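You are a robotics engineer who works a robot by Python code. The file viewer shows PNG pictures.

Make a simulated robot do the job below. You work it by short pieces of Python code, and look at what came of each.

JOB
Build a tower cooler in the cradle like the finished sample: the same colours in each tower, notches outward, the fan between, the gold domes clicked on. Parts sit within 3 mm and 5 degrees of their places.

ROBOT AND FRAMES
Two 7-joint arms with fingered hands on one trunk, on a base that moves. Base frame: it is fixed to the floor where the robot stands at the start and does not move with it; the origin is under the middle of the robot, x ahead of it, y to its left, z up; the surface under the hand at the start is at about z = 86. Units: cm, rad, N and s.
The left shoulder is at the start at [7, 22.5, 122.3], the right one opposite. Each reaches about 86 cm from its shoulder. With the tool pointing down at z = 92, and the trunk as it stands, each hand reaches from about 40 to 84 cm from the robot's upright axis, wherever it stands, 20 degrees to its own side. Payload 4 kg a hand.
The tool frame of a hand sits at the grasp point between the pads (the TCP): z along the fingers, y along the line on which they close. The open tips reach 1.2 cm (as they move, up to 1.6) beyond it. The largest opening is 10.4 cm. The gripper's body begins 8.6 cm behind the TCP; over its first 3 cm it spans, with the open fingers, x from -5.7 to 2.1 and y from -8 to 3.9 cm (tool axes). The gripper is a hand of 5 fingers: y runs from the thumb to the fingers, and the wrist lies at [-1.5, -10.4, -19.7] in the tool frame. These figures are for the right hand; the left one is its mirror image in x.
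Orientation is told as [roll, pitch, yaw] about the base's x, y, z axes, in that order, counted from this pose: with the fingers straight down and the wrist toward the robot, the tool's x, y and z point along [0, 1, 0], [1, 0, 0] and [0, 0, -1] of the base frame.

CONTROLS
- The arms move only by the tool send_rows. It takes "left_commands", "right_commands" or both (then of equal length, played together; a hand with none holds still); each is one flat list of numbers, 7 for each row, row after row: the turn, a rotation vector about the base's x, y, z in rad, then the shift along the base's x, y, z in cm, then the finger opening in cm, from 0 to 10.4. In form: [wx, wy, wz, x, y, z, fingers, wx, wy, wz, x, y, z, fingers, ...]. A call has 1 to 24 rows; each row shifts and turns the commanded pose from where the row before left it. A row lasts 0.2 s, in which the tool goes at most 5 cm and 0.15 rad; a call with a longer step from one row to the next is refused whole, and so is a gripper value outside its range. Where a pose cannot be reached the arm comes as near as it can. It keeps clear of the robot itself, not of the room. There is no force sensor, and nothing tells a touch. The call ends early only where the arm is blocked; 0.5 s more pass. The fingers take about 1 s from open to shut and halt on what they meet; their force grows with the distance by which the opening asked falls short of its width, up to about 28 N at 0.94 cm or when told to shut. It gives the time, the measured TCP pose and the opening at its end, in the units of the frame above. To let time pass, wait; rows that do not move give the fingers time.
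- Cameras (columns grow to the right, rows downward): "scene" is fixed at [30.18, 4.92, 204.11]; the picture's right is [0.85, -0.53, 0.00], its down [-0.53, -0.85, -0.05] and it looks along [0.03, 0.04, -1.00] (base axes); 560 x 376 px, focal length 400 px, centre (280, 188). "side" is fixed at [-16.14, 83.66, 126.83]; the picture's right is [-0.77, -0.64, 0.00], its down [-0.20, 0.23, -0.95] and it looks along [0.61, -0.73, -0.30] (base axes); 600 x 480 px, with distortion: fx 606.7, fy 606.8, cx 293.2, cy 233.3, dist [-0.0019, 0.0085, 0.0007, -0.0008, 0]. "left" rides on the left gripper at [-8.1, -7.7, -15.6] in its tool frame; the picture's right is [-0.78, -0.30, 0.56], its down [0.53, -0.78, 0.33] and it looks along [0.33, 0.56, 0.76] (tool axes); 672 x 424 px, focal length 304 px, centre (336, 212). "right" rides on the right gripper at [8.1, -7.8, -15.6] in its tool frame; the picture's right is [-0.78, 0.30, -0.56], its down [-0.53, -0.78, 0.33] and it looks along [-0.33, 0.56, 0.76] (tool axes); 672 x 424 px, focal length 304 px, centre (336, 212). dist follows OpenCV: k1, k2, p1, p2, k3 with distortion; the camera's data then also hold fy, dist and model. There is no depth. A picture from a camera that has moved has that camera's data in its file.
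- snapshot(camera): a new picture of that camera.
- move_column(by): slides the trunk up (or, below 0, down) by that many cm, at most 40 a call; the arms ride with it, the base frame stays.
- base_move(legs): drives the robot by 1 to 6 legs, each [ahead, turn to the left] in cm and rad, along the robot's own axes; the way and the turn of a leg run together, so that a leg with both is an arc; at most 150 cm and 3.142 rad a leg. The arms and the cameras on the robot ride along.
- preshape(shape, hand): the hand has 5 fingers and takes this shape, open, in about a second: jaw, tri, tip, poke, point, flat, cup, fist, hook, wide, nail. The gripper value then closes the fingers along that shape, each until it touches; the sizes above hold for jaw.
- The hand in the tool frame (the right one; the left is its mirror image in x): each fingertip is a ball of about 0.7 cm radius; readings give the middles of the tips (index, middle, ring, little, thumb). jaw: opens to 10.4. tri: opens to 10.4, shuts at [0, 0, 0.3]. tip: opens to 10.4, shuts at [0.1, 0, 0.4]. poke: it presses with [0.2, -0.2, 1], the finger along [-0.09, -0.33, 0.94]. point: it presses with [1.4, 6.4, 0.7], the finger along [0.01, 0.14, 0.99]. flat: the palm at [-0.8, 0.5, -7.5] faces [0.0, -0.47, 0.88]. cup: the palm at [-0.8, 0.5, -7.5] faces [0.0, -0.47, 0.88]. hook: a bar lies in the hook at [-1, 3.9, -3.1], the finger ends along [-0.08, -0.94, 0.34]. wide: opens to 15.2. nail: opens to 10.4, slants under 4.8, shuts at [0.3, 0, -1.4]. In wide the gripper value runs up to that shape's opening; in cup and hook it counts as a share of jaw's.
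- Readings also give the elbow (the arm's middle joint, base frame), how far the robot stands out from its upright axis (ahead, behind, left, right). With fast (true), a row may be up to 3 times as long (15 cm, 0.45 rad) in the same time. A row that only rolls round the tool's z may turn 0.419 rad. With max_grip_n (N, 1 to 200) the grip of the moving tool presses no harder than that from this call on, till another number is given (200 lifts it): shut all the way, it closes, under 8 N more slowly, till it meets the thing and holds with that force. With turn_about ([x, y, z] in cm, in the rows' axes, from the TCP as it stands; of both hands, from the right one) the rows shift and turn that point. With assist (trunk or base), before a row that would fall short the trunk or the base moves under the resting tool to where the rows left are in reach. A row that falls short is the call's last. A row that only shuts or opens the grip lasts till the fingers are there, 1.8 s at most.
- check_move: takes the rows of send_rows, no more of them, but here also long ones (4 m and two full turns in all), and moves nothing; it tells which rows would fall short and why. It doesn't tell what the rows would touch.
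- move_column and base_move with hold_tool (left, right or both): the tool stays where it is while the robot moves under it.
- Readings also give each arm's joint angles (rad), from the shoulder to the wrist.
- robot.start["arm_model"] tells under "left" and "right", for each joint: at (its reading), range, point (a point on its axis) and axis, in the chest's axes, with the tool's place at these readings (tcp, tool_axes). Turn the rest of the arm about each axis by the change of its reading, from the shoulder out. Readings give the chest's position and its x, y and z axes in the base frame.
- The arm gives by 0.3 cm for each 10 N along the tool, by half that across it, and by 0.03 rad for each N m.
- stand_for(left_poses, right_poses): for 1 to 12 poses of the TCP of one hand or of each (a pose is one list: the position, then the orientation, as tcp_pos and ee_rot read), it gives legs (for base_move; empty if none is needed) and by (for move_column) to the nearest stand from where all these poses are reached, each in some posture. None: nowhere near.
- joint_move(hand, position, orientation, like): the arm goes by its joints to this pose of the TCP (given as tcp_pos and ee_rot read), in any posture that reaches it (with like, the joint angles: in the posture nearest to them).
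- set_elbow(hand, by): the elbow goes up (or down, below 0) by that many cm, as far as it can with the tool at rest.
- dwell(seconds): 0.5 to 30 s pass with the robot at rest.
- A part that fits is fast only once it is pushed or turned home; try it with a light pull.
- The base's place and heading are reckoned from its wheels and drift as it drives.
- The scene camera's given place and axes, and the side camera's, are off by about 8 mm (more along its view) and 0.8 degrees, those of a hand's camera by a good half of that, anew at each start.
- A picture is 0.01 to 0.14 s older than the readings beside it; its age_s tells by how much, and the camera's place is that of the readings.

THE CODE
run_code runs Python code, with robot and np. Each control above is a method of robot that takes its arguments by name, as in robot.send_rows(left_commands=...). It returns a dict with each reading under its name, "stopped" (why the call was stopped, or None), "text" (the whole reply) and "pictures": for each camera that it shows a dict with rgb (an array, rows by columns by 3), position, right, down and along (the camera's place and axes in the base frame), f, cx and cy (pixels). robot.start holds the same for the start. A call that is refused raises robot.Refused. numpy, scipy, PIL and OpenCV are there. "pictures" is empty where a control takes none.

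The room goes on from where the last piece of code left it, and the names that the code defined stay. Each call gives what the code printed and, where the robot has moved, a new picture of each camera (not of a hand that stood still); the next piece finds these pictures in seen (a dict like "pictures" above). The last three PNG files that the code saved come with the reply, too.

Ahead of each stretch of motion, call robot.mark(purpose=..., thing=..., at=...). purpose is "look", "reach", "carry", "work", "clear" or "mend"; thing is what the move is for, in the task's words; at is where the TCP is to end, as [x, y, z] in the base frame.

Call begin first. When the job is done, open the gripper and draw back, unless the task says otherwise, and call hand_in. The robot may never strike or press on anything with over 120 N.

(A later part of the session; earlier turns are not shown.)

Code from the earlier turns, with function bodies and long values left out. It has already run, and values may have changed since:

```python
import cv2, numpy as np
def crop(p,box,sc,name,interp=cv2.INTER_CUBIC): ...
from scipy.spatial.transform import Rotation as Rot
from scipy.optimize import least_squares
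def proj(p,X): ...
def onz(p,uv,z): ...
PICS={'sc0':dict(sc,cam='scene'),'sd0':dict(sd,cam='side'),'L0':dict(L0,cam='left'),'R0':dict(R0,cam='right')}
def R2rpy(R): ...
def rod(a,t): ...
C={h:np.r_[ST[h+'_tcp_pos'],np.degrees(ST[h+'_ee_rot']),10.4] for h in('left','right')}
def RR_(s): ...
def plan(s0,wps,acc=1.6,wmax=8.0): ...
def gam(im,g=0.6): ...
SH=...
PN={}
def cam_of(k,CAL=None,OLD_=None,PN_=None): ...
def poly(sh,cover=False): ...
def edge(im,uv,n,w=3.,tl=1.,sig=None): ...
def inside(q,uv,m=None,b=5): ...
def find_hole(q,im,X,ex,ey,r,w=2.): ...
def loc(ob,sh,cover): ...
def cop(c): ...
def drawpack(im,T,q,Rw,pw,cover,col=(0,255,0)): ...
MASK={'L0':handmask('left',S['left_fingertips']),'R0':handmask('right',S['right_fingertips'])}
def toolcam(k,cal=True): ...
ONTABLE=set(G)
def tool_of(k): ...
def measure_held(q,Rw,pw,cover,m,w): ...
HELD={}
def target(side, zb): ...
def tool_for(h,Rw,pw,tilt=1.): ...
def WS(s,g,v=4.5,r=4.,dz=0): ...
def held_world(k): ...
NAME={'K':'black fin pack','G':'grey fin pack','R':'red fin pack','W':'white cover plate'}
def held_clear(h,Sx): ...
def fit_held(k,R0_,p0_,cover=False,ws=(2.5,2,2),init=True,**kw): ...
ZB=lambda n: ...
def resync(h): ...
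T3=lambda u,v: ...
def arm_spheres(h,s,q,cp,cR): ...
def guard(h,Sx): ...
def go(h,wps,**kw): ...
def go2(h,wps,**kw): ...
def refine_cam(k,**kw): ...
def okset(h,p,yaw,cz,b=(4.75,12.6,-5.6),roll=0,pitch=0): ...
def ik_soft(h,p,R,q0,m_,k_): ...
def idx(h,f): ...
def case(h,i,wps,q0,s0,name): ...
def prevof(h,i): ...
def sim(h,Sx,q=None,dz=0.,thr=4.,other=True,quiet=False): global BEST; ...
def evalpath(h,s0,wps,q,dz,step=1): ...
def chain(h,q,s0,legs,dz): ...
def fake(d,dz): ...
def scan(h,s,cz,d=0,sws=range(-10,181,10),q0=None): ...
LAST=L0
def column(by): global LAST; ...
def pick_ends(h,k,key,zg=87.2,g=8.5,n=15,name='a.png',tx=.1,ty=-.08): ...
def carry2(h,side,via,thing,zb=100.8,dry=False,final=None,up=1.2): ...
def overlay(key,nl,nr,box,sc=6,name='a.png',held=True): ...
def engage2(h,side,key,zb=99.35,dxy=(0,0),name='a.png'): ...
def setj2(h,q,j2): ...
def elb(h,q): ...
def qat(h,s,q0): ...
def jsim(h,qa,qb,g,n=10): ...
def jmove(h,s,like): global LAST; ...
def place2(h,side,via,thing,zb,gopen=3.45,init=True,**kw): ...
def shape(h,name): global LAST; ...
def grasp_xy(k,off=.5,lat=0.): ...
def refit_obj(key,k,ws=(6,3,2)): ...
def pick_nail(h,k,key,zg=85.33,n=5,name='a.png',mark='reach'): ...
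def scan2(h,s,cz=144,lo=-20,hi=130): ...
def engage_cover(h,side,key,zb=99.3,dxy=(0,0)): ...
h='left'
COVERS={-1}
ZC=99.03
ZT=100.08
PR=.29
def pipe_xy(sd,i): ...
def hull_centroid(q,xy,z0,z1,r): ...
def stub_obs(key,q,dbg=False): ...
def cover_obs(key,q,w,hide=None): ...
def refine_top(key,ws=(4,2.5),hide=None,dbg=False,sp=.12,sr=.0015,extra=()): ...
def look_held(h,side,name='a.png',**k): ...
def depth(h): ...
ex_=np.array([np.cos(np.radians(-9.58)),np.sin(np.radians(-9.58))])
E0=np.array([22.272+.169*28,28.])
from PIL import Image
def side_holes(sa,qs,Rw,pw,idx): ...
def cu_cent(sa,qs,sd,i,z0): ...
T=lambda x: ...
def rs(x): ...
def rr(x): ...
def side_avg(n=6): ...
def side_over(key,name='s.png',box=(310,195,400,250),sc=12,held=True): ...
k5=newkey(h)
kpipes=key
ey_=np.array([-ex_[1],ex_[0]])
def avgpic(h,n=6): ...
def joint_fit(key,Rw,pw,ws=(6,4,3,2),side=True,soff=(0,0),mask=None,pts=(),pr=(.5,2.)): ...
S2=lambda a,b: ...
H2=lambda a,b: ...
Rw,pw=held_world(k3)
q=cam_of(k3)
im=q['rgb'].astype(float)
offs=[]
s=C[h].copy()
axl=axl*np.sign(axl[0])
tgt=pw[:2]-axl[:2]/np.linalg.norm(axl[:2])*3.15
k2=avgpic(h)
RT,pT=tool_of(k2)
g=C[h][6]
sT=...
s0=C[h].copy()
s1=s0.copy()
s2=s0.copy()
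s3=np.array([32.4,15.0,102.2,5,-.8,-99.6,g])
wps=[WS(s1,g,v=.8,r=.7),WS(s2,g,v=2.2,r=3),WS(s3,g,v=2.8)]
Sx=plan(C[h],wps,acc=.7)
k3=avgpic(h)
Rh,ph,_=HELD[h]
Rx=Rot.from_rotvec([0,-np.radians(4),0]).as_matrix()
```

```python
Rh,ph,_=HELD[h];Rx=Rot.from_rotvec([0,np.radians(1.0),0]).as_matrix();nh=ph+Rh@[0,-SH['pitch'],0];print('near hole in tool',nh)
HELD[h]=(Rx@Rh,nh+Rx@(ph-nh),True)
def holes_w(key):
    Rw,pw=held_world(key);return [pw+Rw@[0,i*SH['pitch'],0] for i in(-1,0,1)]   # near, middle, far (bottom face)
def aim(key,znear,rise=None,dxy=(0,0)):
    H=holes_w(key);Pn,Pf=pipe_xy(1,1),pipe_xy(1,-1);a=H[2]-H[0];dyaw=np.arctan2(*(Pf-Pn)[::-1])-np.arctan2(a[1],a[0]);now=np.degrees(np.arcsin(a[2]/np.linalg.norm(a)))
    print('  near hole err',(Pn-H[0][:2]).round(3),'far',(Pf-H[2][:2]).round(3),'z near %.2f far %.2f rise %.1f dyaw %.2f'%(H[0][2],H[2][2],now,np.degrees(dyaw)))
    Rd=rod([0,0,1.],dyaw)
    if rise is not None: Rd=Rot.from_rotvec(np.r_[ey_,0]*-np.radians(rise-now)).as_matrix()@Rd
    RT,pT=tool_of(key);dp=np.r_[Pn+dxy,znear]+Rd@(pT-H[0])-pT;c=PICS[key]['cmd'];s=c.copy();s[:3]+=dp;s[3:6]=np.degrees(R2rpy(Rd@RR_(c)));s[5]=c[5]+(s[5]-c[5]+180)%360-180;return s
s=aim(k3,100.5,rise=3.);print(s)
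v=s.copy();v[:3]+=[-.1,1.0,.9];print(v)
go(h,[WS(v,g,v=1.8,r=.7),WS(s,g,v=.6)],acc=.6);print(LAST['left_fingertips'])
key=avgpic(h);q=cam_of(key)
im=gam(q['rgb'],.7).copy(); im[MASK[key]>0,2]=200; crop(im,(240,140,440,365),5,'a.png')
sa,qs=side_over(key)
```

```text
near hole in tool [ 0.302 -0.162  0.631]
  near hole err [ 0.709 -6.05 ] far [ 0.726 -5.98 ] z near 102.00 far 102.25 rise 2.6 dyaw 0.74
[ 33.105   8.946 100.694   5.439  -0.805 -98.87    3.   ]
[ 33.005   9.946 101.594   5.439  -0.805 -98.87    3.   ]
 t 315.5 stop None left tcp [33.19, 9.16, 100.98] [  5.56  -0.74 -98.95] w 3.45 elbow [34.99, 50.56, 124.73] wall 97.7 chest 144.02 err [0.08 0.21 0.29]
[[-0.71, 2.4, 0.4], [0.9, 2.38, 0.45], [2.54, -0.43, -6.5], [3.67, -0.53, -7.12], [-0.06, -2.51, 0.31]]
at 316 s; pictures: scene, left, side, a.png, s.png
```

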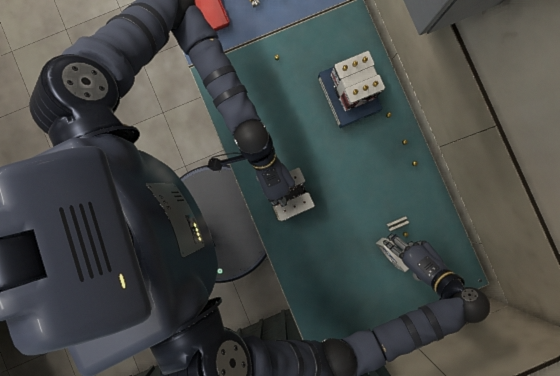

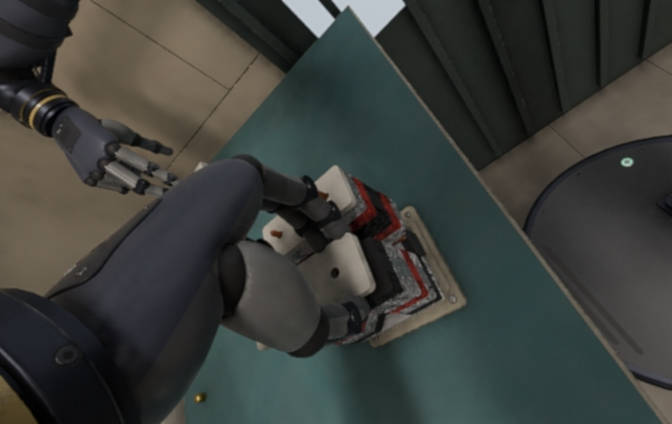

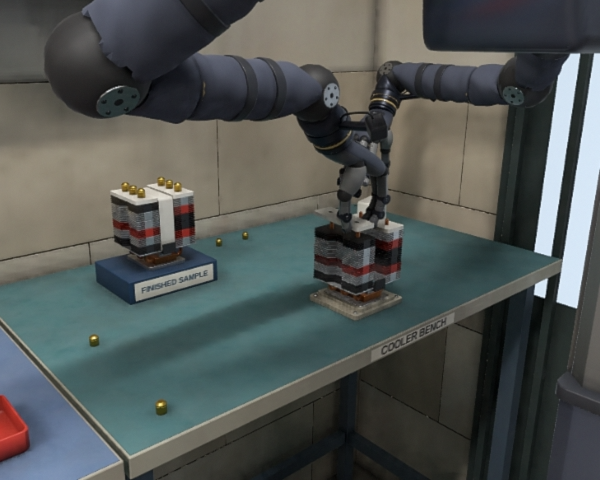

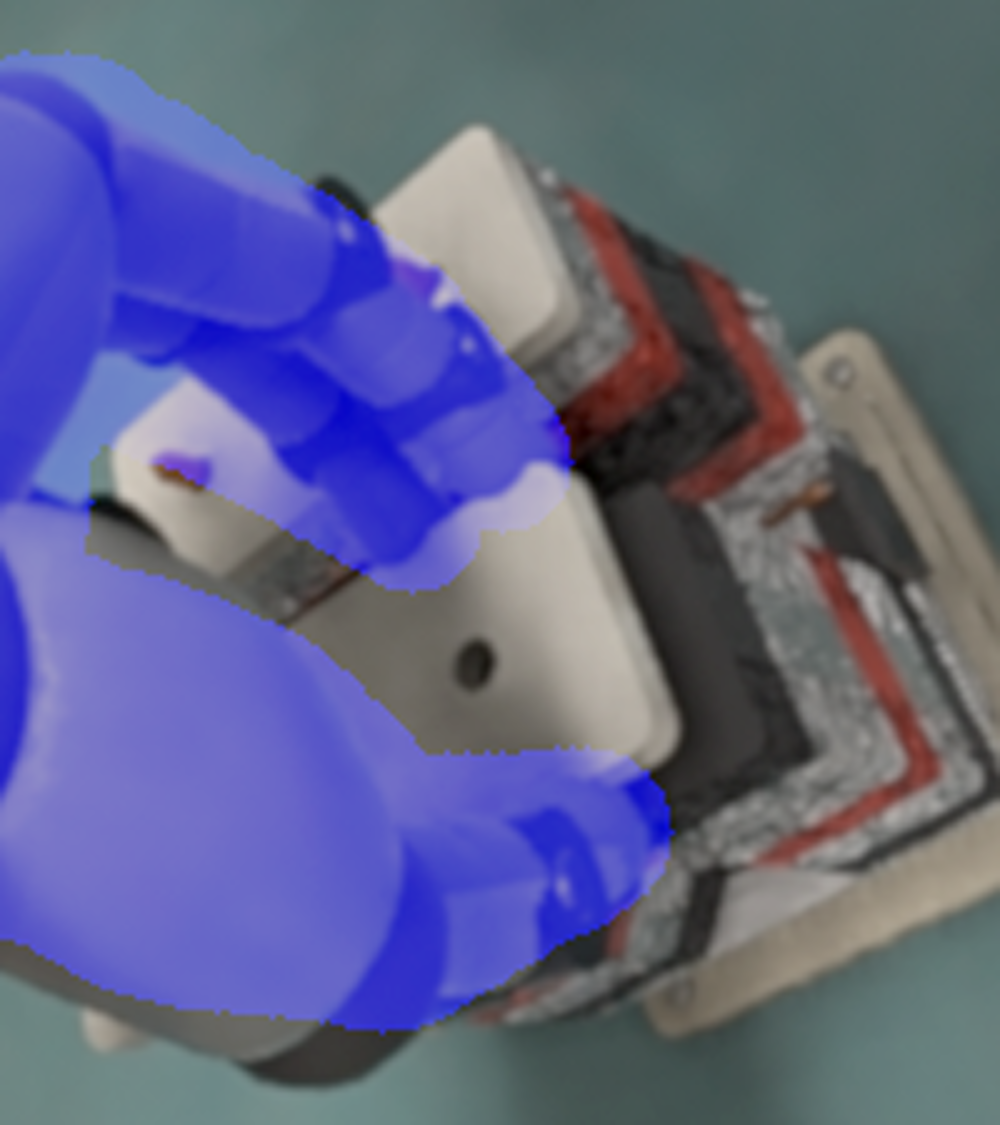

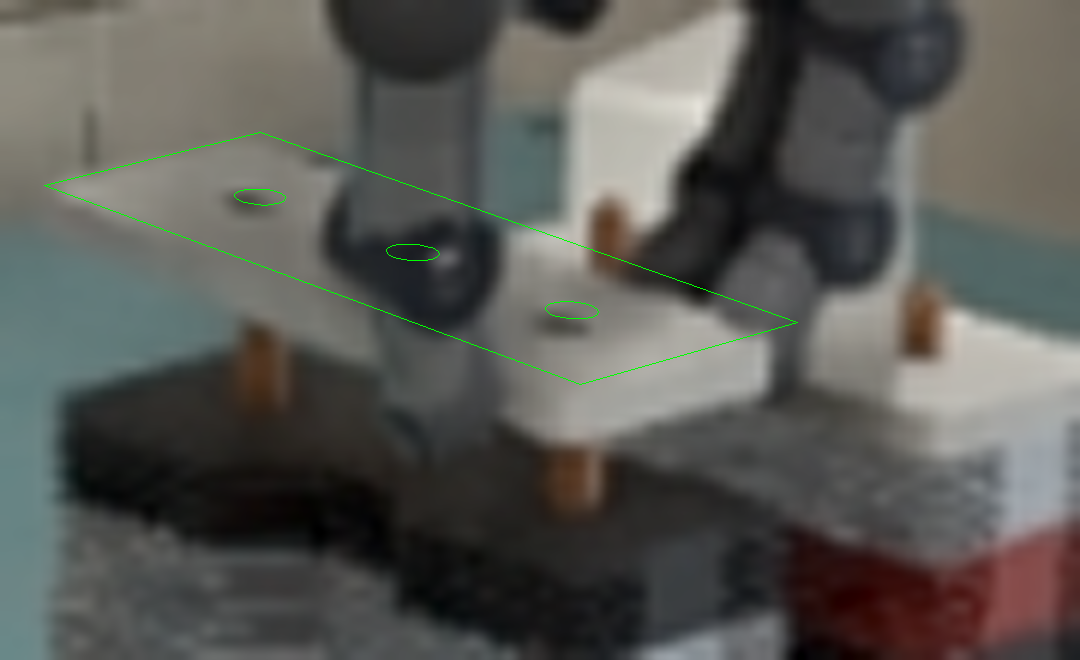

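```python
def pipe_obs(q,lst,sg=.25,dbg=True):
    im=q['rgb'].astype(float);cu=(im[...,0]-im[...,2]);cu=cu/(im.sum(2)+40);out=[]
    for sd,i in lst:
        z0=ZC if sd in COVERS else 98.5;xy=pipe_xy(sd,i);c,A,hl=hull_centroid(q,xy,z0,ZT,PR)
        m=np.zeros(im.shape[:2],np.uint8);cv2.fillConvexPoly(m,np.round(hl-.5).astype(np.int32),1);m1=cv2.dilate(m,np.ones((9,9),np.uint8))>0
        hi=np.percentile(cu[m>0],50);lo=np.median(cu[m1&(m==0)]);w=np.clip((cu-lo)/(hi-lo)*2.2-.55,0,1)*m1
        yy,xx=np.mgrid[:im.shape[0],:im.shape[1]];u=np.array([(w*(xx+.5)).sum(),(w*(yy+.5)).sum()])/w.sum();X=np.r_[xy,(z0+ZT)/2-.1];uv=proj(q,X)[0]+u-c
        if dbg: print('   pipe',sd,i,(u-c).round(2),round(w.sum()/A,2))
        out+=[(X,uv,np.array(n),sg) for n in([1.,0],[0,1.])]
    return out
def solve_cam(key,r,sp=.12,sr=.002):
    X,uv,n,sg=[np.array(c) for c in zip(*r)];rr=lambda d:((proj(cam_of(key,PN_={key:d}),X)-uv)*n).sum(1)/sg
    PN[key]=least_squares(lambda d:np.r_[rr(d),d[:3]/sr,d[3:]/sp],PN.get(key,np.zeros(6)),loss='soft_l1',f_scale=1.5).x
    print('   cam',key,'res',(rr(PN[key])*sg).round(1),'PN',np.degrees(PN[key][:3]).round(2),PN[key][3:].round(2))
print('kpipes');pipe_obs(cam_of(kpipes),[(s_,i) for s_ in(1,-1) for i in(-1,0,1)])
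q5=cam_of(k5);print(k5,PICS[k5]['cmd'])
for it in range(2):
    q5=cam_of(k5);M5=MASK[k5].copy();M5[205:255,245:285]=0
    r=pipe_obs(q5,[(1,1),(-1,-1)])+cover_obs(k5,q5,2.5);solve_cam(k5,r)
q5=cam_of(k5);x0,y0,x1,y1=250,140,480,365;sc=5
im=cv2.resize(gam(q5['rgb'],.7)[y0:y1,x0:x1],None,fx=sc,fy=sc,interpolation=cv2.INTER_CUBIC);Tt=lambda uv:((np.array(uv)-[x0,y0])*sc).astype(np.int32)
for i in(-1,0,1):
    for sd in(-1,1):
        c,A,hl=hull_centroid(q5,pipe_xy(sd,i),ZC if sd<0 else 98.5,ZT,PR);cv2.polylines(im,[Tt(hl)],True,(0,255,255),1)
Rt,pt=target(-1,ZC);P_=poly(SH,True);cv2.polylines(im,[Tt(proj(q5,pt+np.c_[P_,np.zeros(4)]@Rt.T))],True,(0,255,0),1)
Rt,pt=target(1,98.5);P_=poly(SH,False);cv2.polylines(im,[Tt(proj(q5,pt+np.c_[P_,np.zeros(len(P_))]@Rt.T))],True,(255,0,255),1)
Image.fromarray(im).save('a.png')
```

```text
kpipes
   pipe 1 -1 [0.44 0.04] 1.24
   pipe 1 0 [ 0.2  -0.59] 1.05
   pipe 1 1 [ 0.68 -0.5 ] 1.13
   pipe -1 -1 [-0.06  0.46] 0.88
   pipe -1 0 [-0.02  0.03] 0.91
   pipe -1 1 [ 0.24 -0.26] 1.03
L96 [ 33.461   8.824  99.503   5.203   0.076 -99.703   3.   ]
   pipe 1 1 [-1.19 -2.59] 1.24
   pipe -1 -1 [-0.91 -0.8 ] 0.92
   cam L96 res [-0.1  0.3  0.  -0.7 -0.5 -0.4 -0.4 -0.4] PN [ 0.05 -0.03 -0.13] [ 0.04  0.16 -0.04]
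   pipe 1 1 [ 0.06 -0.26] 1.24
   pipe -1 -1 [-0.01  0.66] 0.92
   cam L96 res [-0.1  0.3  0.  -0.6 -0.5 -0.5 -0.5 -0.5  0.9] PN [ 0.04 -0.02 -0.14] [ 0.03  0.17 -0.03]
at 316 s; pictures: a.png
```

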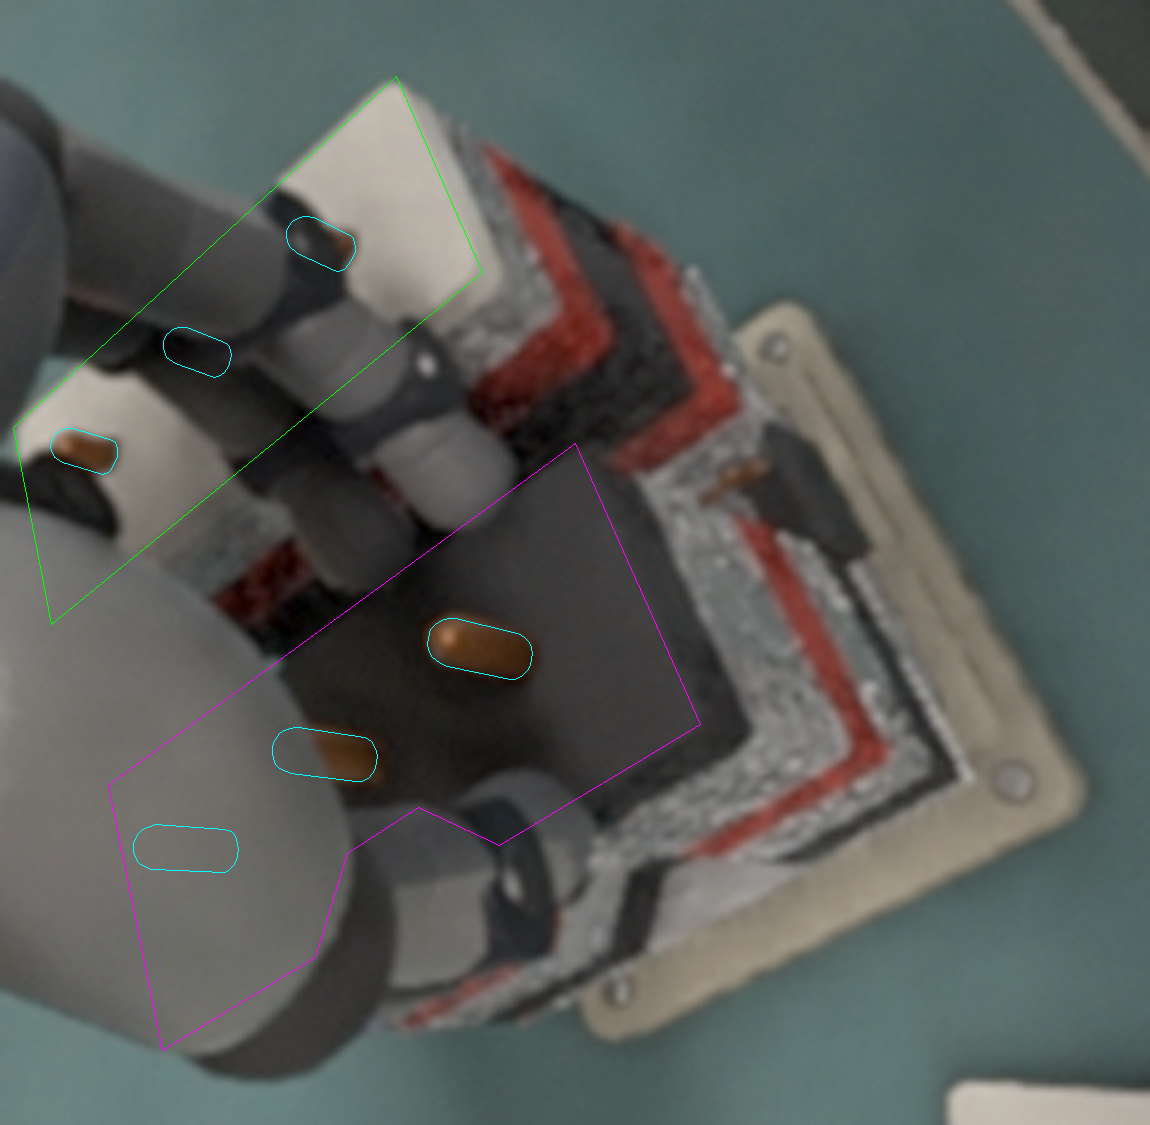

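```python
K5=k5;q5=cam_of(K5)
c5=lambda a,b:np.array([250+a/5,140+b/5])
LM=[(c5(398,85),99.0,6),(c5(490,275),98.8,5),(c5(88,450),99.45,5),(c5(590,325),96.6,6),(c5(725,400),92.5,6),(c5(745,738),97.2,6),(c5(872,748),94.0,6),(c5(635,465),92.6,4),(c5(640,880),91.,6),(c5(965,775),90.,5),
    (c5(775,347),86.8,6),(c5(1014,782),86.8,7),(c5(622,992),86.8,6),(c5(745,475),90.,5)]
def landmarks(key,dbg=False):
    q=cam_of(key);I5=q5['rgb'].astype(np.float32);I=q['rgb'].astype(np.float32);out=[];info=[]
    for u5,z,r in LM:
        X=np.array(onz(q5,u5,z));u=proj(q,X)[0]
        # local warp from the horizontal plane through X
        J=np.c_[proj(q5,np.array(onz(q,u+[1,0],z)))[0]-u5,proj(q5,np.array(onz(q,u+[0,1],z)))[0]-u5]
        g_=np.arange(-r,r+.01,.5);dx,dy=np.meshgrid(g_,g_);p5=u5+np.stack([dx,dy],-1)@J.T-.5;Tm=cv2.remap(I5,p5[...,0].astype(np.float32),p5[...,1].astype(np.float32),cv2.INTER_CUBIC);wt=np.exp(-(dx**2+dy**2)/(2*(r*.6)**2))[...,None]
        def ncc(o):
            P_=cv2.remap(I,(u[0]+o[0]+dx-.5).astype(np.float32),(u[1]+o[1]+dy-.5).astype(np.float32),cv2.INTER_CUBIC)
            a=Tm-(Tm*wt).sum((0,1))/wt.sum();b=P_-(P_*wt).sum((0,1))/wt.sum();return (a*b*wt).sum()/np.sqrt((a*a*wt).sum()*(b*b*wt).sum())
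        best=max(((ncc((a,b)),a,b) for a in np.arange(-4,4.1,.5) for b in np.arange(-4,4.1,.5)))
        best=max(((ncc((best[1]+a,best[2]+b)),best[1]+a,best[2]+b) for a in np.arange(-.4,.41,.1) for b in np.arange(-.4,.41,.1)))
        info.append(np.round(best,2).tolist())
        if best[0]>.85: out+=[(X,u+np.array(best[1:]),np.array(n),.3 if z>90.5 or z<0 else .45) for n in([1.,0],[0,1.])]
    if dbg: print(info)
    return out
def hole_side(sa,u0,xr=(-4,5),yr=(-3,3)):
    g_=sa.mean(2);x,y=int(round(u0[0])),int(round(u0[1]));yy,xx=np.mgrid[y+yr[0]:y+yr[1],x+xr[0]:x+xr[1]];v=g_[yy,xx];X=xx+.5-u0[0];Y=yy+.5-u0[1]
    f=lambda p:((p[0]+p[1]*X+p[2]*Y)*(1-p[3]*np.exp(-((X-p[4])/1.75)**2/2*1.0-((Y-p[5])/.65)**2/2))-v).ravel()
    p=least_squares(f,[np.median(v),0,0,.4,0,0],loss='soft_l1',f_scale=3).x;return u0+p[4:6]
solve_cam(key,landmarks(key,True));solve_cam(key,landmarks(key,True));RT,pT=tool_of(key);print('tool-cmd',pT-C[h][:3])
MASK[key][318:345,240:300]=1;MASK[key][345:352,250:275]=0
fit_held(key,*HELD[h][:2],cover=True,sz=.12,st=2,ws=(3,2,1.5),box=(240,190,430,365),init=False,sc_=6)
s=aim(key,100.4)
sa=PICS['s'+key]['rgb'].astype(float);qs=cam_of('s'+key);Rw,pw=held_world(key)
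for i in(-1,1):
    u=proj(qs,pw+Rw@[0,i*SH['pitch'],SH['cth']])[0];print(i,'side hole obs-model',hole_side(sa,u+[0,1.2])-u)
sp=PICS['s'+K5]['rgb'].astype(float);print('pipes obs-model',[cu_cent(sp,qs,1,i,98.5).round(2) for i in(1,-1)])
```

```text
[[1.0, -2.1, -1.2], [0.96, -2.0, -2.2], [0.81, -0.1, -2.1], [0.83, -2.0, -2.8], [0.85, -2.4, -2.2], [0.94, -1.4, -2.4], [0.93, -1.8, -2.2], [0.91, -1.9, -0.6], [0.94, -1.6, -1.8], [0.98, -1.8, -1.9], [0.97, -1.4, -1.2], [0.89, -1.6, -1.7], [0.78, -1.4, -0.9], [0.85, -1.2, -1.7]]
   cam L112 res [ 0.2 -0.4  0.   0.4  0.6  0.6 -0.6  0.1 -0.1  0.   0.2 -1.   0.1  0.1  0.  -0.1 -0.2 -0.1 -0.1 -0.1] PN [ 0.11  0.03 -0.15] [ 0.03  0.15 -0.08]
[[1.0, -0.2, 0.4], [0.96, -0.0, -0.4], [0.81, 1.6, -0.7], [0.83, -0.1, -1.0], [0.85, -0.6, -0.5], [0.94, 0.7, -0.1], [0.93, 0.1, -0.1], [0.91, -0.2, 1.0], [0.94, -0.0, -0.2], [0.98, -0.0, 0.1], [0.97, 0.2, 0.1], [0.89, 0.2, 0.2], [0.78, -0.0, 0.5], [0.85, 0.5, -0.1]]
   cam L112 res [ 0.2 -0.4  0.   0.4  0.6  0.5 -0.7  0.1 -0.1  0.1  0.2 -1.   0.   0.2  0.  -0.1 -0.2 -0.1 -0.2 -0.2] PN [ 0.1   0.02 -0.17] [ 0.03  0.15 -0.08]
tool-cmd [-0.035  0.337  0.279]
  held: n 33 holes 1 res 0.40 pos [ 3.083 -0.24   0.671] rot change [ 0.82  0.09 -0.57] up [ 0.04   0.018 -0.999] u [0.011 1.    0.019] hole dr [np.float64(-0.4)]
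  near hole err [-0.12  -0.197] far [-0.123 -0.267] z near 100.44 far 100.74 rise 3.1 dyaw -0.71
-1 side hole obs-model [-0.152  1.318]
1 side hole obs-model [-1.321 -4.602]
pipes obs-model [array([ 0.69, -0.15]), array([0.29, 1.03])]
at 316 s; pictures: a.png
```

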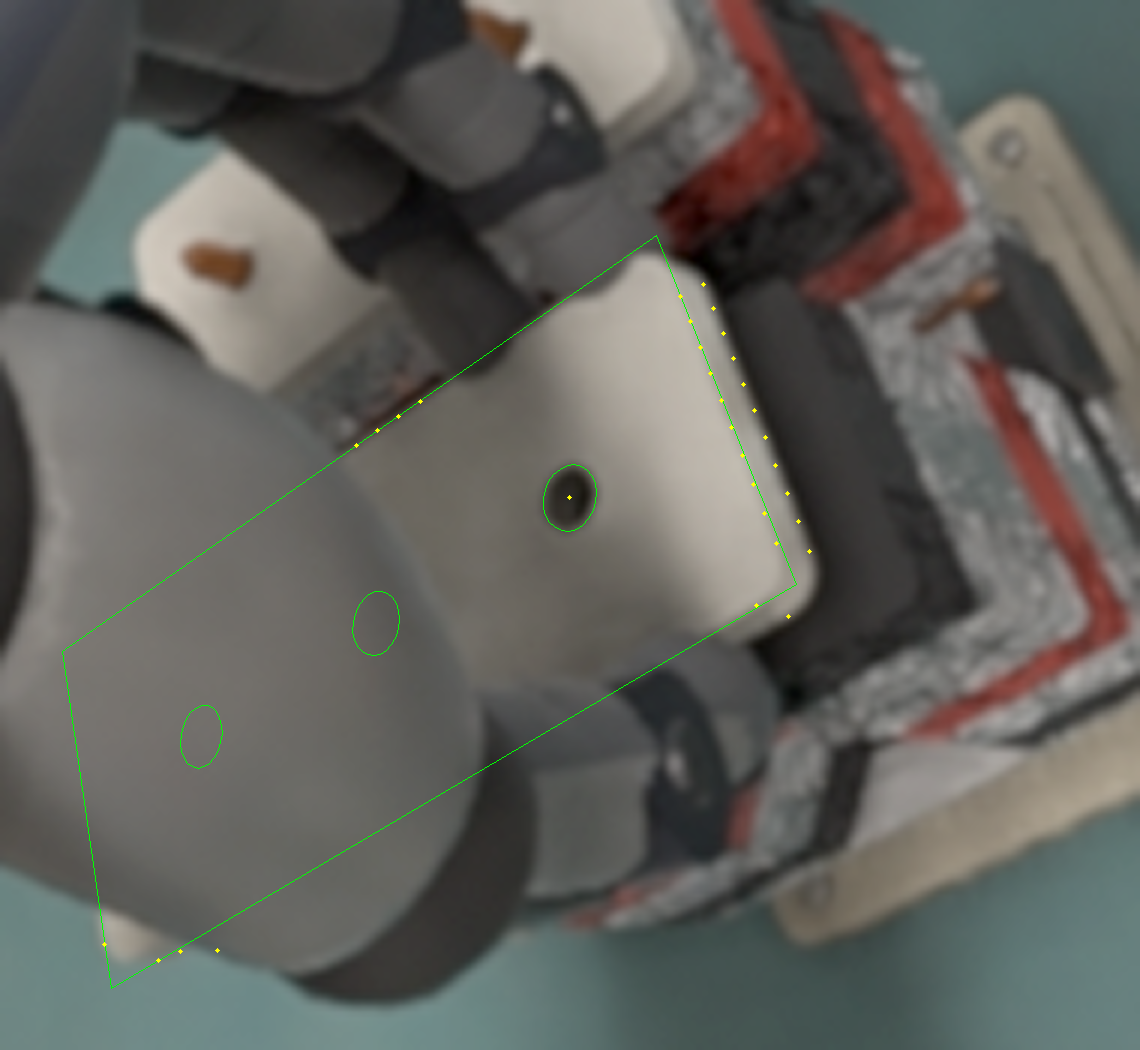

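```python
Hk3=(np.array([[0.001,0.998,0.059],[1,-0.001,0.005],[0.005,0.059,-0.998]]),np.array([3.101,-0.165,0.798]))
U,_,Vt=np.linalg.svd(Hk3[0]);Hk3=(U@Vt,Hk3[1])
print('hand image change k3->now',np.abs(PICS[k3]['rgb'].astype(float)-PICS[key]['rgb'])[335:352,255:275].mean())
qh3=toolcam(k3);M3=MASK[k3].copy();M3[318:343,240:300]=1;M3[345:356,268:300]=1
ob3=measure_held(qh3,*Hk3,True,M3,1.5);print(len(ob3),[np.round(o[4],1).tolist() for o in ob3 if o[4][0]<290])
SOFF=np.array([.45,.45])
def fit_both(key,obs,holes,H,sz=.3):
    qh=toolcam(key);qs=cam_of('s'+key);RT,pT=tool_of(key);R0,p0=H[:2]
    Lc=np.array([loc(o,SH,True) for o in obs]);uv,n,sg=[np.array([o[j] for o in obs]) for j in(4,5,6)]
    Tf=lambda x:(Rot.from_rotvec(x[:3]).as_matrix()@R0,p0+x[3:])
    def f(x):
        R_,p_=Tf(x);r=[((proj(qh,p_+Lc@R_.T)-uv)*n).sum(1)/sg*.5]
        for i,u in holes.items(): r.append((proj(qs,pT+RT@(p_+R_@[0,i*SH['pitch'],SH['cth']]))[0]+SOFF-u)/[.4,.25])
        return np.concatenate(r+[x/np.r_[np.radians([3,3,3]),.4,.4,sz]])
    x=least_squares(f,np.zeros(6),loss='soft_l1').x;r=f(x);R_,p_=Tf(x);HELD[h]=(R_,p_,True)
    print('  both: med %.2f'%np.median(np.abs(r[:len(obs)])),'side res',r[len(obs):-6].round(1),'pos',p_,'up',R_[:,2],'u',R_[:,0])
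hn=hole_side(sa,np.array([357.2,222.2]));hf=hole_side(sa,np.array([330.8,212.0]),xr=(-4,4));print(hn,hf)
fit_both(key,ob3,{-1:hn,1:hf},Hk3);s=aim(key,100.4)
fit_both(key,ob3,{},Hk3);s=aim(key,100.4)
fit_both(key,ob3,{-1:hn,1:hf},Hk3)
q=toolcam(key);x0,y0,x1,y1=240,190,430,365;sc=6
im=cv2.resize(gam(q['rgb'],.7)[y0:y1,x0:x1],None,fx=sc,fy=sc,interpolation=cv2.INTER_CUBIC);Tt=lambda uv:((np.array(uv)-[x0,y0])*sc).astype(np.int32);drawpack(im,Tt,q,*HELD[h]);Image.fromarray(im).save('a.png')
sa,qs=side_over(key)
```

```text
hand image change k3->now 4.8656862745098035
31 [[259.7, 346.3], [264.8, 350.3]]
[356.458 222.123] [330.692 212.005]
  both: med 0.19 side res [ 1.2 -0.5  0.6  1.7] pos [ 3.164 -0.136  0.829] up [ 0.039 -0.003 -0.999] u [ 0.006  1.    -0.002]
  near hole err [-0.2   -0.093] far [-0.197 -0.132] z near 100.29 far 100.60 rise 3.2 dyaw -0.39
  both: med 0.09 side res [] pos [ 3.066 -0.18   0.754] up [ 0.065  0.008 -0.998] u [-0.004  1.     0.007]
  near hole err [-0.106 -0.181] far [-0.101 -0.164] z near 100.43 far 100.59 rise 1.7 dyaw 0.18
  both: med 0.19 side res [ 1.2 -0.5  0.6  1.7] pos [ 3.164 -0.136  0.829] up [ 0.039 -0.003 -0.999] u [ 0.006  1.    -0.002]
at 316 s; pictures: a.png, s.png
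```

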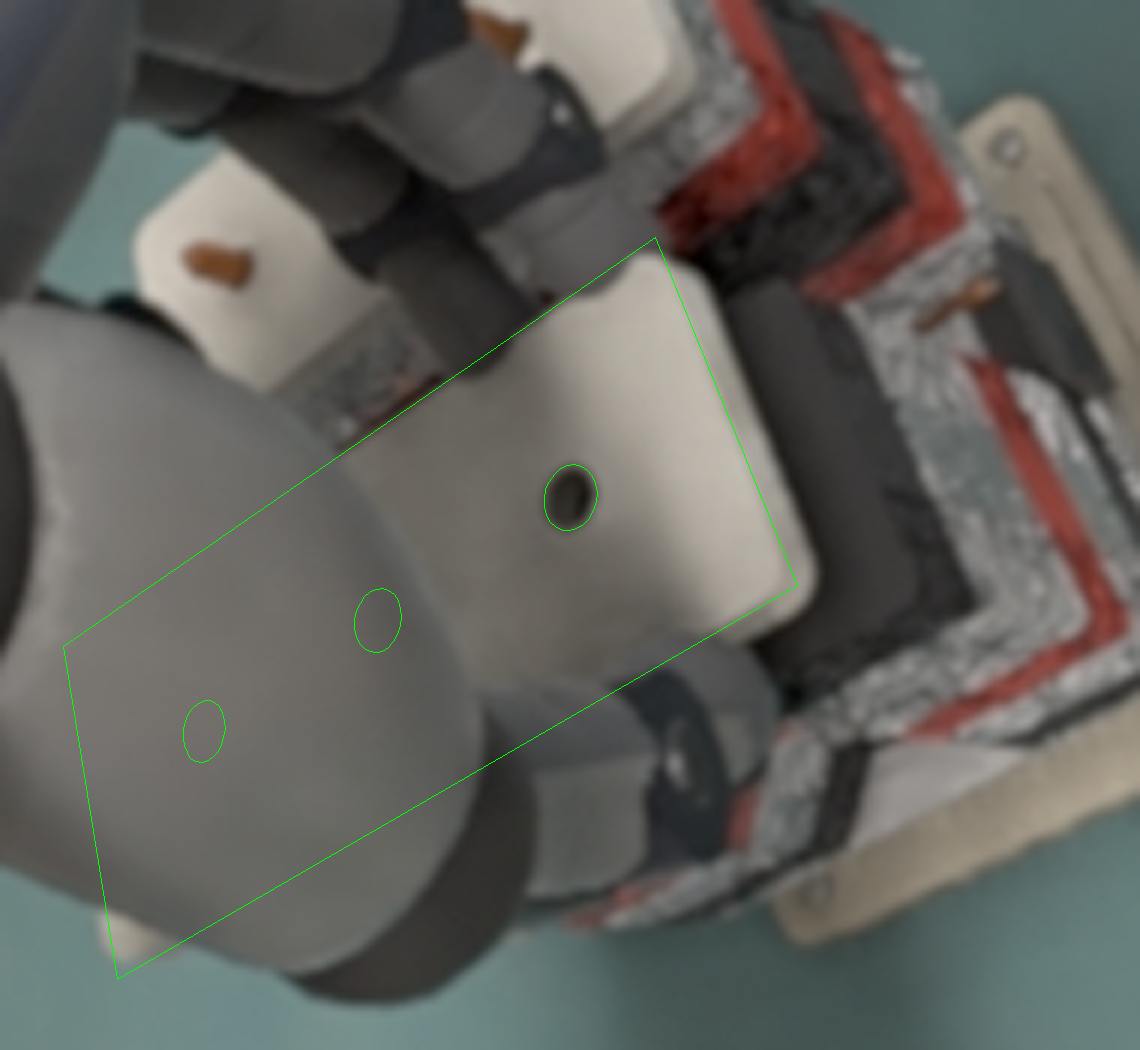

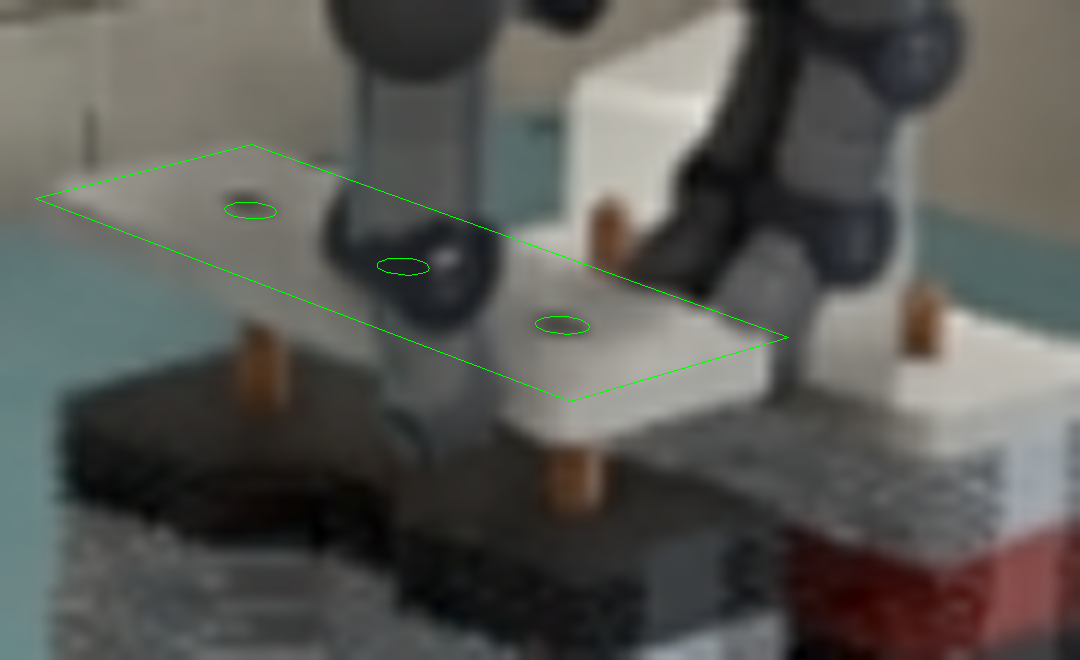

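```python
Hmix=(Rot.from_rotvec([0,-np.radians(.4),0]).as_matrix()@HELD[h][0],HELD[h][1]+[-.04,-.02,-.03],True)
s=C[h].copy();s[:2]+=[-.16,-.125];s[5]-=.2
go(h,[WS(s,g,v=.3)],acc=.5)
def remeasure(show=True):
    key=avgpic(h);PN[key]=PN[KLAST].copy()
    for _ in range(2): r=landmarks(key);X,uv,n,sg=[np.array(c) for c in zip(*r)];rr=lambda d:((proj(cam_of(key,PN_={key:d}),X)-uv)*n).sum(1)/sg;PN[key]=least_squares(lambda d:np.r_[rr(d),(d[:3]-PN[K5][:3])/.002,(d[3:]-PN[K5][3:])/.12],PN[key],loss='soft_l1',f_scale=1.5).x
    RT,pT=tool_of(key);print('  marks',len(r)//2,'med %.2f'%np.median(np.abs(rr(PN[key])*sg)),'PN',np.degrees(PN[key][:3]).round(2),PN[key][3:].round(2),'tool-cmd',(pT-C[h][:3]).round(2))
    qh=toolcam(key);R_,p_,_=HELD[h];X=p_+R_@[0,-SH['pitch'],SH['cth']];o=find_hole(qh,qh['rgb'].astype(float),X,R_[:,0],R_[:,1],SH['hr'],3);print('  near hole in hand picture obs-model',None if not o else ((o[0]-proj(qh,X)[0]).round(2),round(o[2],2)))
    sa=PICS['s'+key]['rgb'].astype(float);qs=cam_of('s'+key);Rw,pw=held_world(key)
    for i in(-1,1):
        u=proj(qs,pw+Rw@[0,i*SH['pitch'],SH['cth']])[0]+SOFF;print('  side hole',i,'obs-model',(hole_side(sa,u,xr=(-4,4))-u).round(2))
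    aim(key,100.)
    if show:
        x0,y0,x1,y1=240,190,430,365;sc=6;im=cv2.resize(gam(qh['rgb'],.7)[y0:y1,x0:x1],None,fx=sc,fy=sc,interpolation=cv2.INTER_CUBIC);drawpack(im,lambda uv:((np.array(uv)-[x0,y0])*sc).astype(np.int32),qh,*HELD[h]);Image.fromarray(im).save('a.png');side_over(key)
    return key
HELD[h]=Hmix;KLAST=key;key=remeasure();KLAST=key
kr=avgpic('right');qr=cam_of(kr);u=proj(qr,np.array([36,8.8,100.]))[0];print(u);x,y=int(u[0]),int(u[1]);crop(gam(qr['rgb'],.7),(max(0,x-55),max(0,y-40),x+55,y+40),9,'b.png')
```

```text
t 316.3 stop None left tcp [32.97, 9.09, 100.94] [  5.67  -0.8  -99.06] w 3.46 elbow [35.03, 50.59, 124.32] wall 97.7 chest 144.02 err [0.02 0.27 0.25]
  marks 10 med 0.26 PN [ 0.02  0.05 -0.21] [ 0.07  0.07 -0.06] tool-cmd [-0.05  0.32  0.32]
  near hole in hand picture obs-model (array([-0.47,  0.58]), np.float64(0.04))
  side hole -1 obs-model [-0.48  0.15]
  side hole 1 obs-model [ 0.18 -0.04]
  near hole err [0.011 0.026] far [ 0.012 -0.01 ] z near 100.37 far 100.66 rise 2.9 dyaw -0.36
[346.561 -50.361]
at 316 s; pictures: scene, side, a.png, s.png
```

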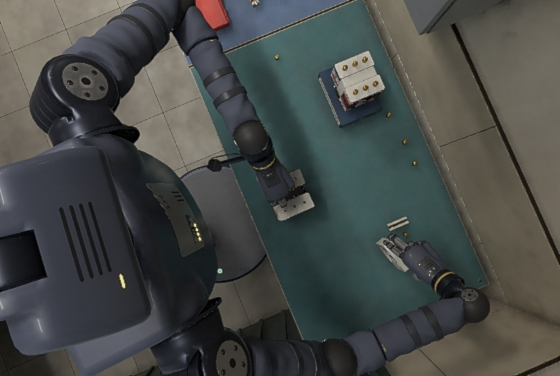

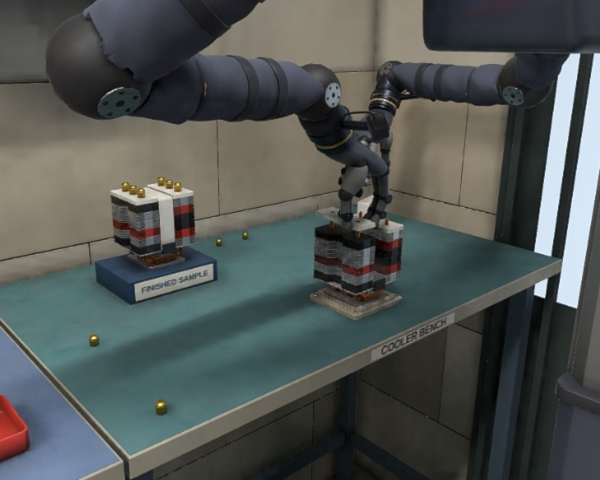

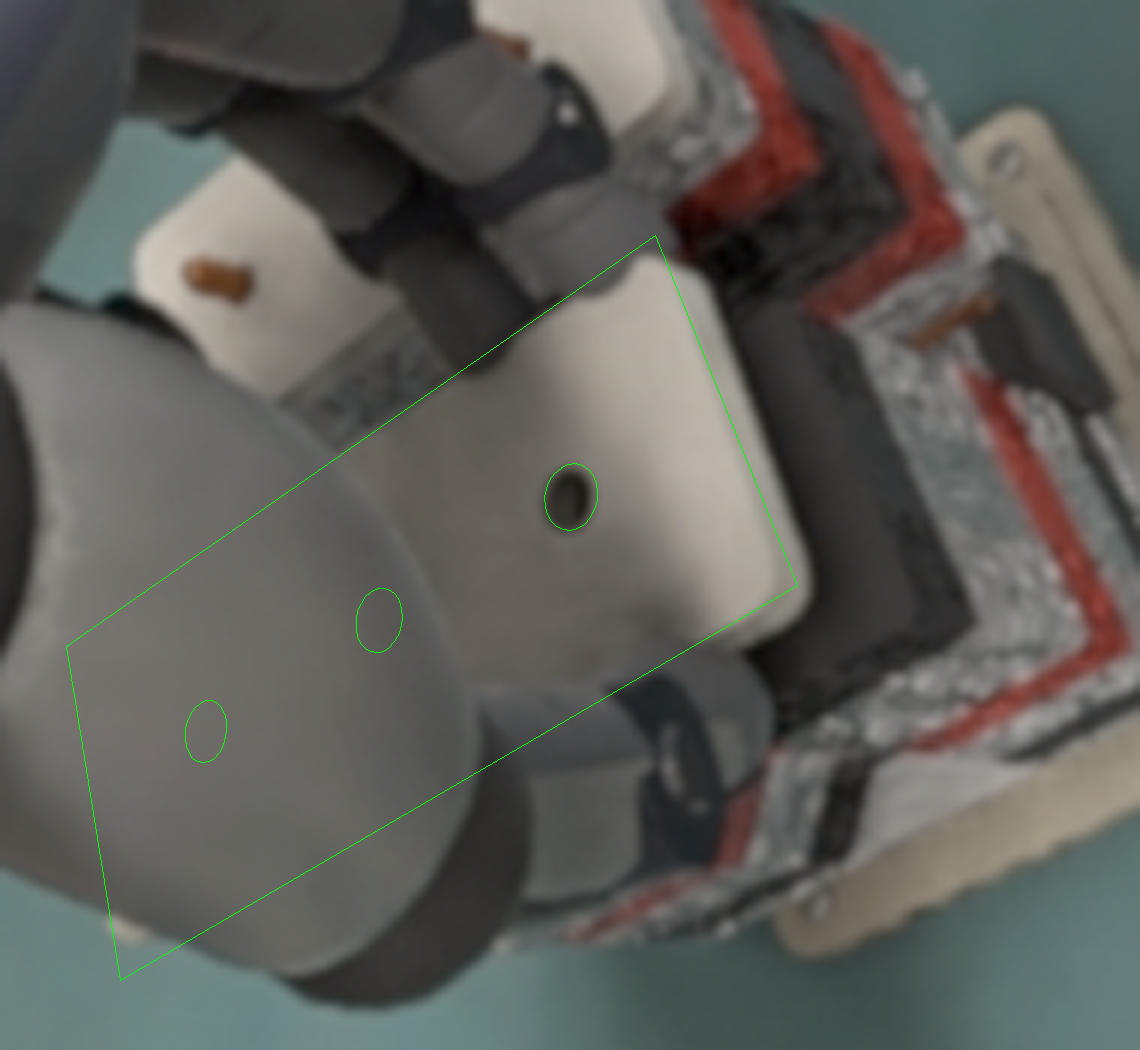

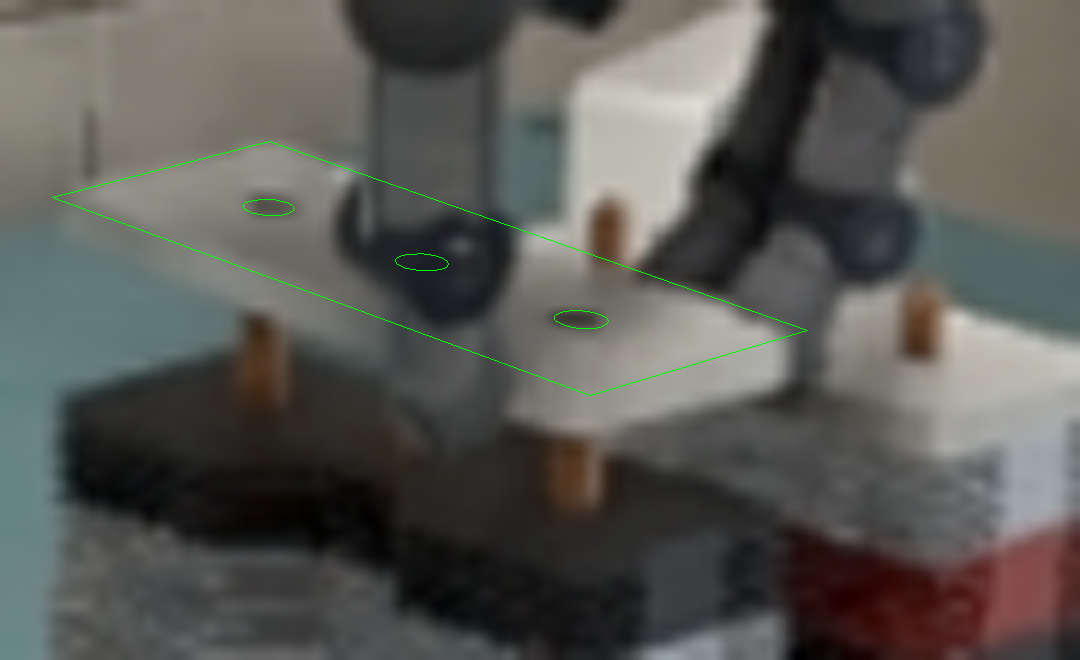

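```python
def refit(key,H,useside=True):
    qh=toolcam(key);M=MASK[key].copy();M[318:341,240:300]=1;M[341:356,267:300]=1;Hn=H
    for w in(3,2,1.5):
        obs=measure_held(qh,*Hn[:2],True,M,w);sa=PICS['s'+key]['rgb'].astype(float);qs=cam_of('s'+key);RT,pT=tool_of(key);R_,p_=Hn[:2]
        holes={i:hole_side(sa,proj(qs,pT+RT@(p_+R_@[0,i*SH['pitch'],SH['cth']]))[0]+SOFF,xr=(-4,4))+[.25,0] for i in(-1,1)} if useside else {}
        fit_both(key,obs,holes,H);Hn=HELD[h]
    x0,y0,x1,y1=240,190,430,365;sc=6;im=cv2.resize(gam(qh['rgb'],.7)[y0:y1,x0:x1],None,fx=sc,fy=sc,interpolation=cv2.INTER_CUBIC);Tt=lambda uv:((np.array(uv)-[x0,y0])*sc).astype(np.int32);drawpack(im,Tt,qh,*HELD[h])
    for o in obs: cv2.circle(im,tuple(int(v) for v in Tt(o[4])),2,(255,255,0),-1)
    Image.fromarray(im).save('a.png');return aim(key,100.)
Rh,ph,_=Hmix;nh=ph+Rh@[0,-SH['pitch'],0];Rz=Rot.from_rotvec([0,0,np.radians(1.2)]).as_matrix()
refit(key,(Rz@Rh,nh+Rz@(ph-nh)+[.04,-.02,0],True))
```

```text
both: med 0.32 side res [ 0.6 -0.3  0.2  0.1] pos [ 3.167 -0.095  0.828] up [ 0.049  0.009 -0.999] u [-0.023  1.     0.008]
  both: med 0.29 side res [-0.3 -0.4  0.2  0.1] pos [ 3.167 -0.093  0.827] up [ 0.049  0.008 -0.999] u [-0.023  1.     0.007]
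  both: med 0.31 side res [-0.3 -0.4  0.2  0.1] pos [ 3.166 -0.095  0.827] up [ 0.049  0.01  -0.999] u [-0.023  1.     0.009]
  near hole err [-0.037  0.016] far [-0.01   0.137] z near 100.36 far 100.62 rise 2.7 dyaw 1.27
at 316 s; pictures: a.png
```

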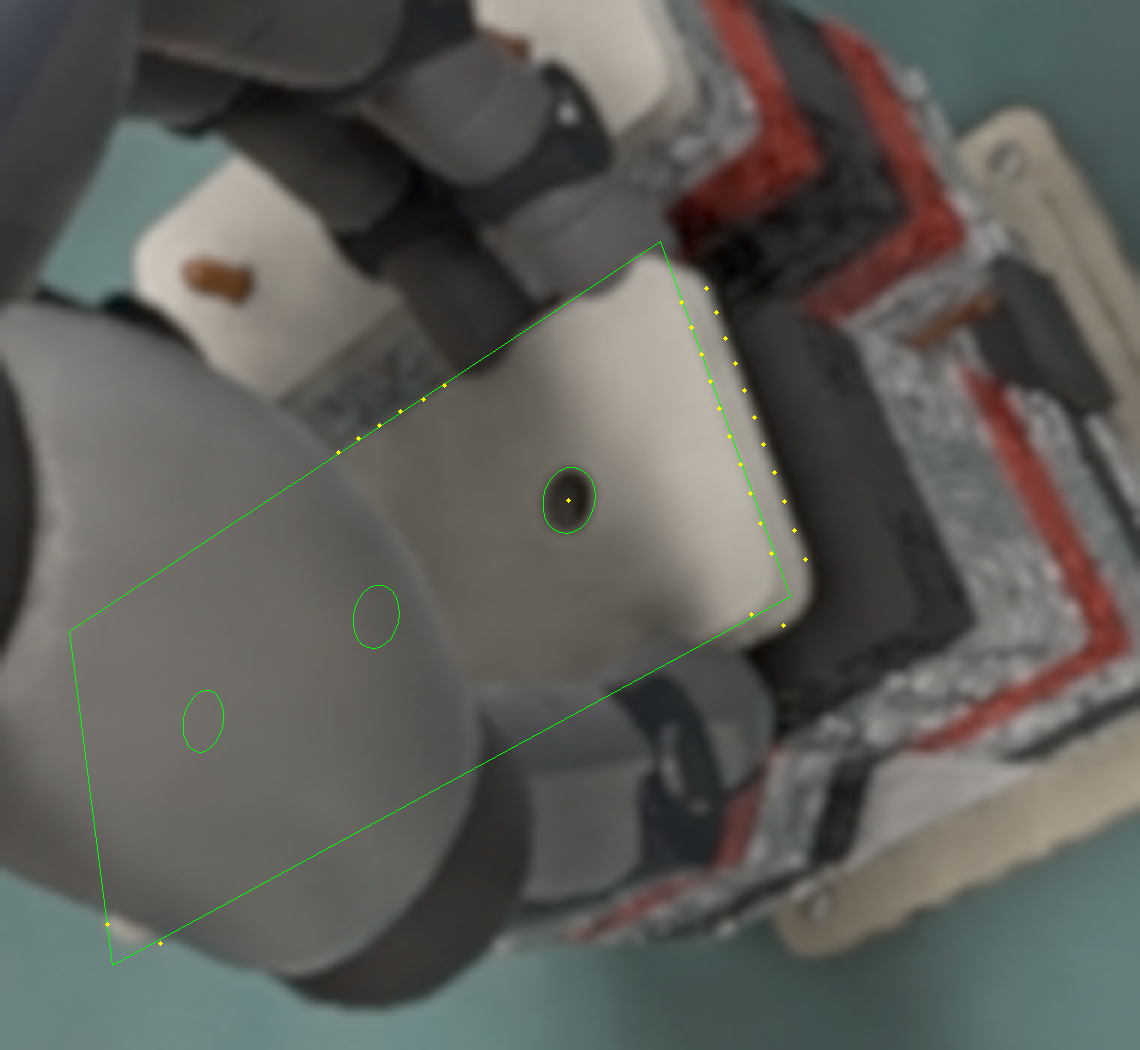

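```python
s=aim(key,99.87);s[5]-=.1;print(s-C[h]);v=s.copy();v[2]=C[h][2]-.12
go(h,[WS(v,g,v=.25,r=.02),WS(s,g,v=.2)],acc=.5);print(LAST['left_fingertips'])
H1=HELD[h];key=remeasure();KLAST=key;refit(key,H1)
```

```text
near hole err [-0.037  0.016] far [-0.01   0.137] z near 100.36 far 100.62 rise 2.7 dyaw 1.27
[-0.035  0.006 -0.491  0.    -0.     1.171  0.   ]
 t 317.7 stop None left tcp [33.01, 9.05, 100.36] [  5.56  -0.69 -98.09] w 3.47 elbow [34.65, 50.61, 124.25] wall 97.7 chest 144.02 err [0.1  0.22 0.16]
[[-0.83, 2.43, 0.37], [0.81, 2.4, 0.41], [2.52, -0.45, -6.58], [3.7, -0.54, -7.01], [-0.01, -2.55, 0.28]]
  marks 9 med 0.41 PN [-0.16  0.06 -0.12] [-0.04  0.24 -0.  ] tool-cmd [-0.06  0.34  0.26]
  near hole in hand picture obs-model (array([0.78, 0.19]), np.float64(0.04))
  side hole -1 obs-model [-0.31 -0.04]
  side hole 1 obs-model [-0.46  0.54]
  near hole err [ 0.008 -0.016] far [0.02  0.018] z near 99.81 far 100.07 rise 2.7 dyaw 0.37
  both: med 0.25 side res [ 0.5 -0.2  0.2  0.3] pos [ 3.075 -0.177  0.828] up [ 0.069  0.004 -0.998] u [-0.015  1.     0.003]
  both: med 0.24 side res [ 0.5 -0.3  0.2  0.7] pos [ 3.066 -0.174  0.833] up [ 0.073  0.001 -0.997] u [-0.016  1.    -0.   ]
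  both: med 0.24 side res [ 0.5 -0.3  0.2  0.7] pos [ 3.066 -0.176  0.832] up [ 0.073  0.001 -0.997] u [-0.016  1.    -0.   ]
  near hole err [ 0.1   -0.094] far [ 0.102 -0.094] z near 99.86 far 99.99 rise 1.3 dyaw 0.01
at 318 s; pictures: scene, left, side, s.png, a.png
```

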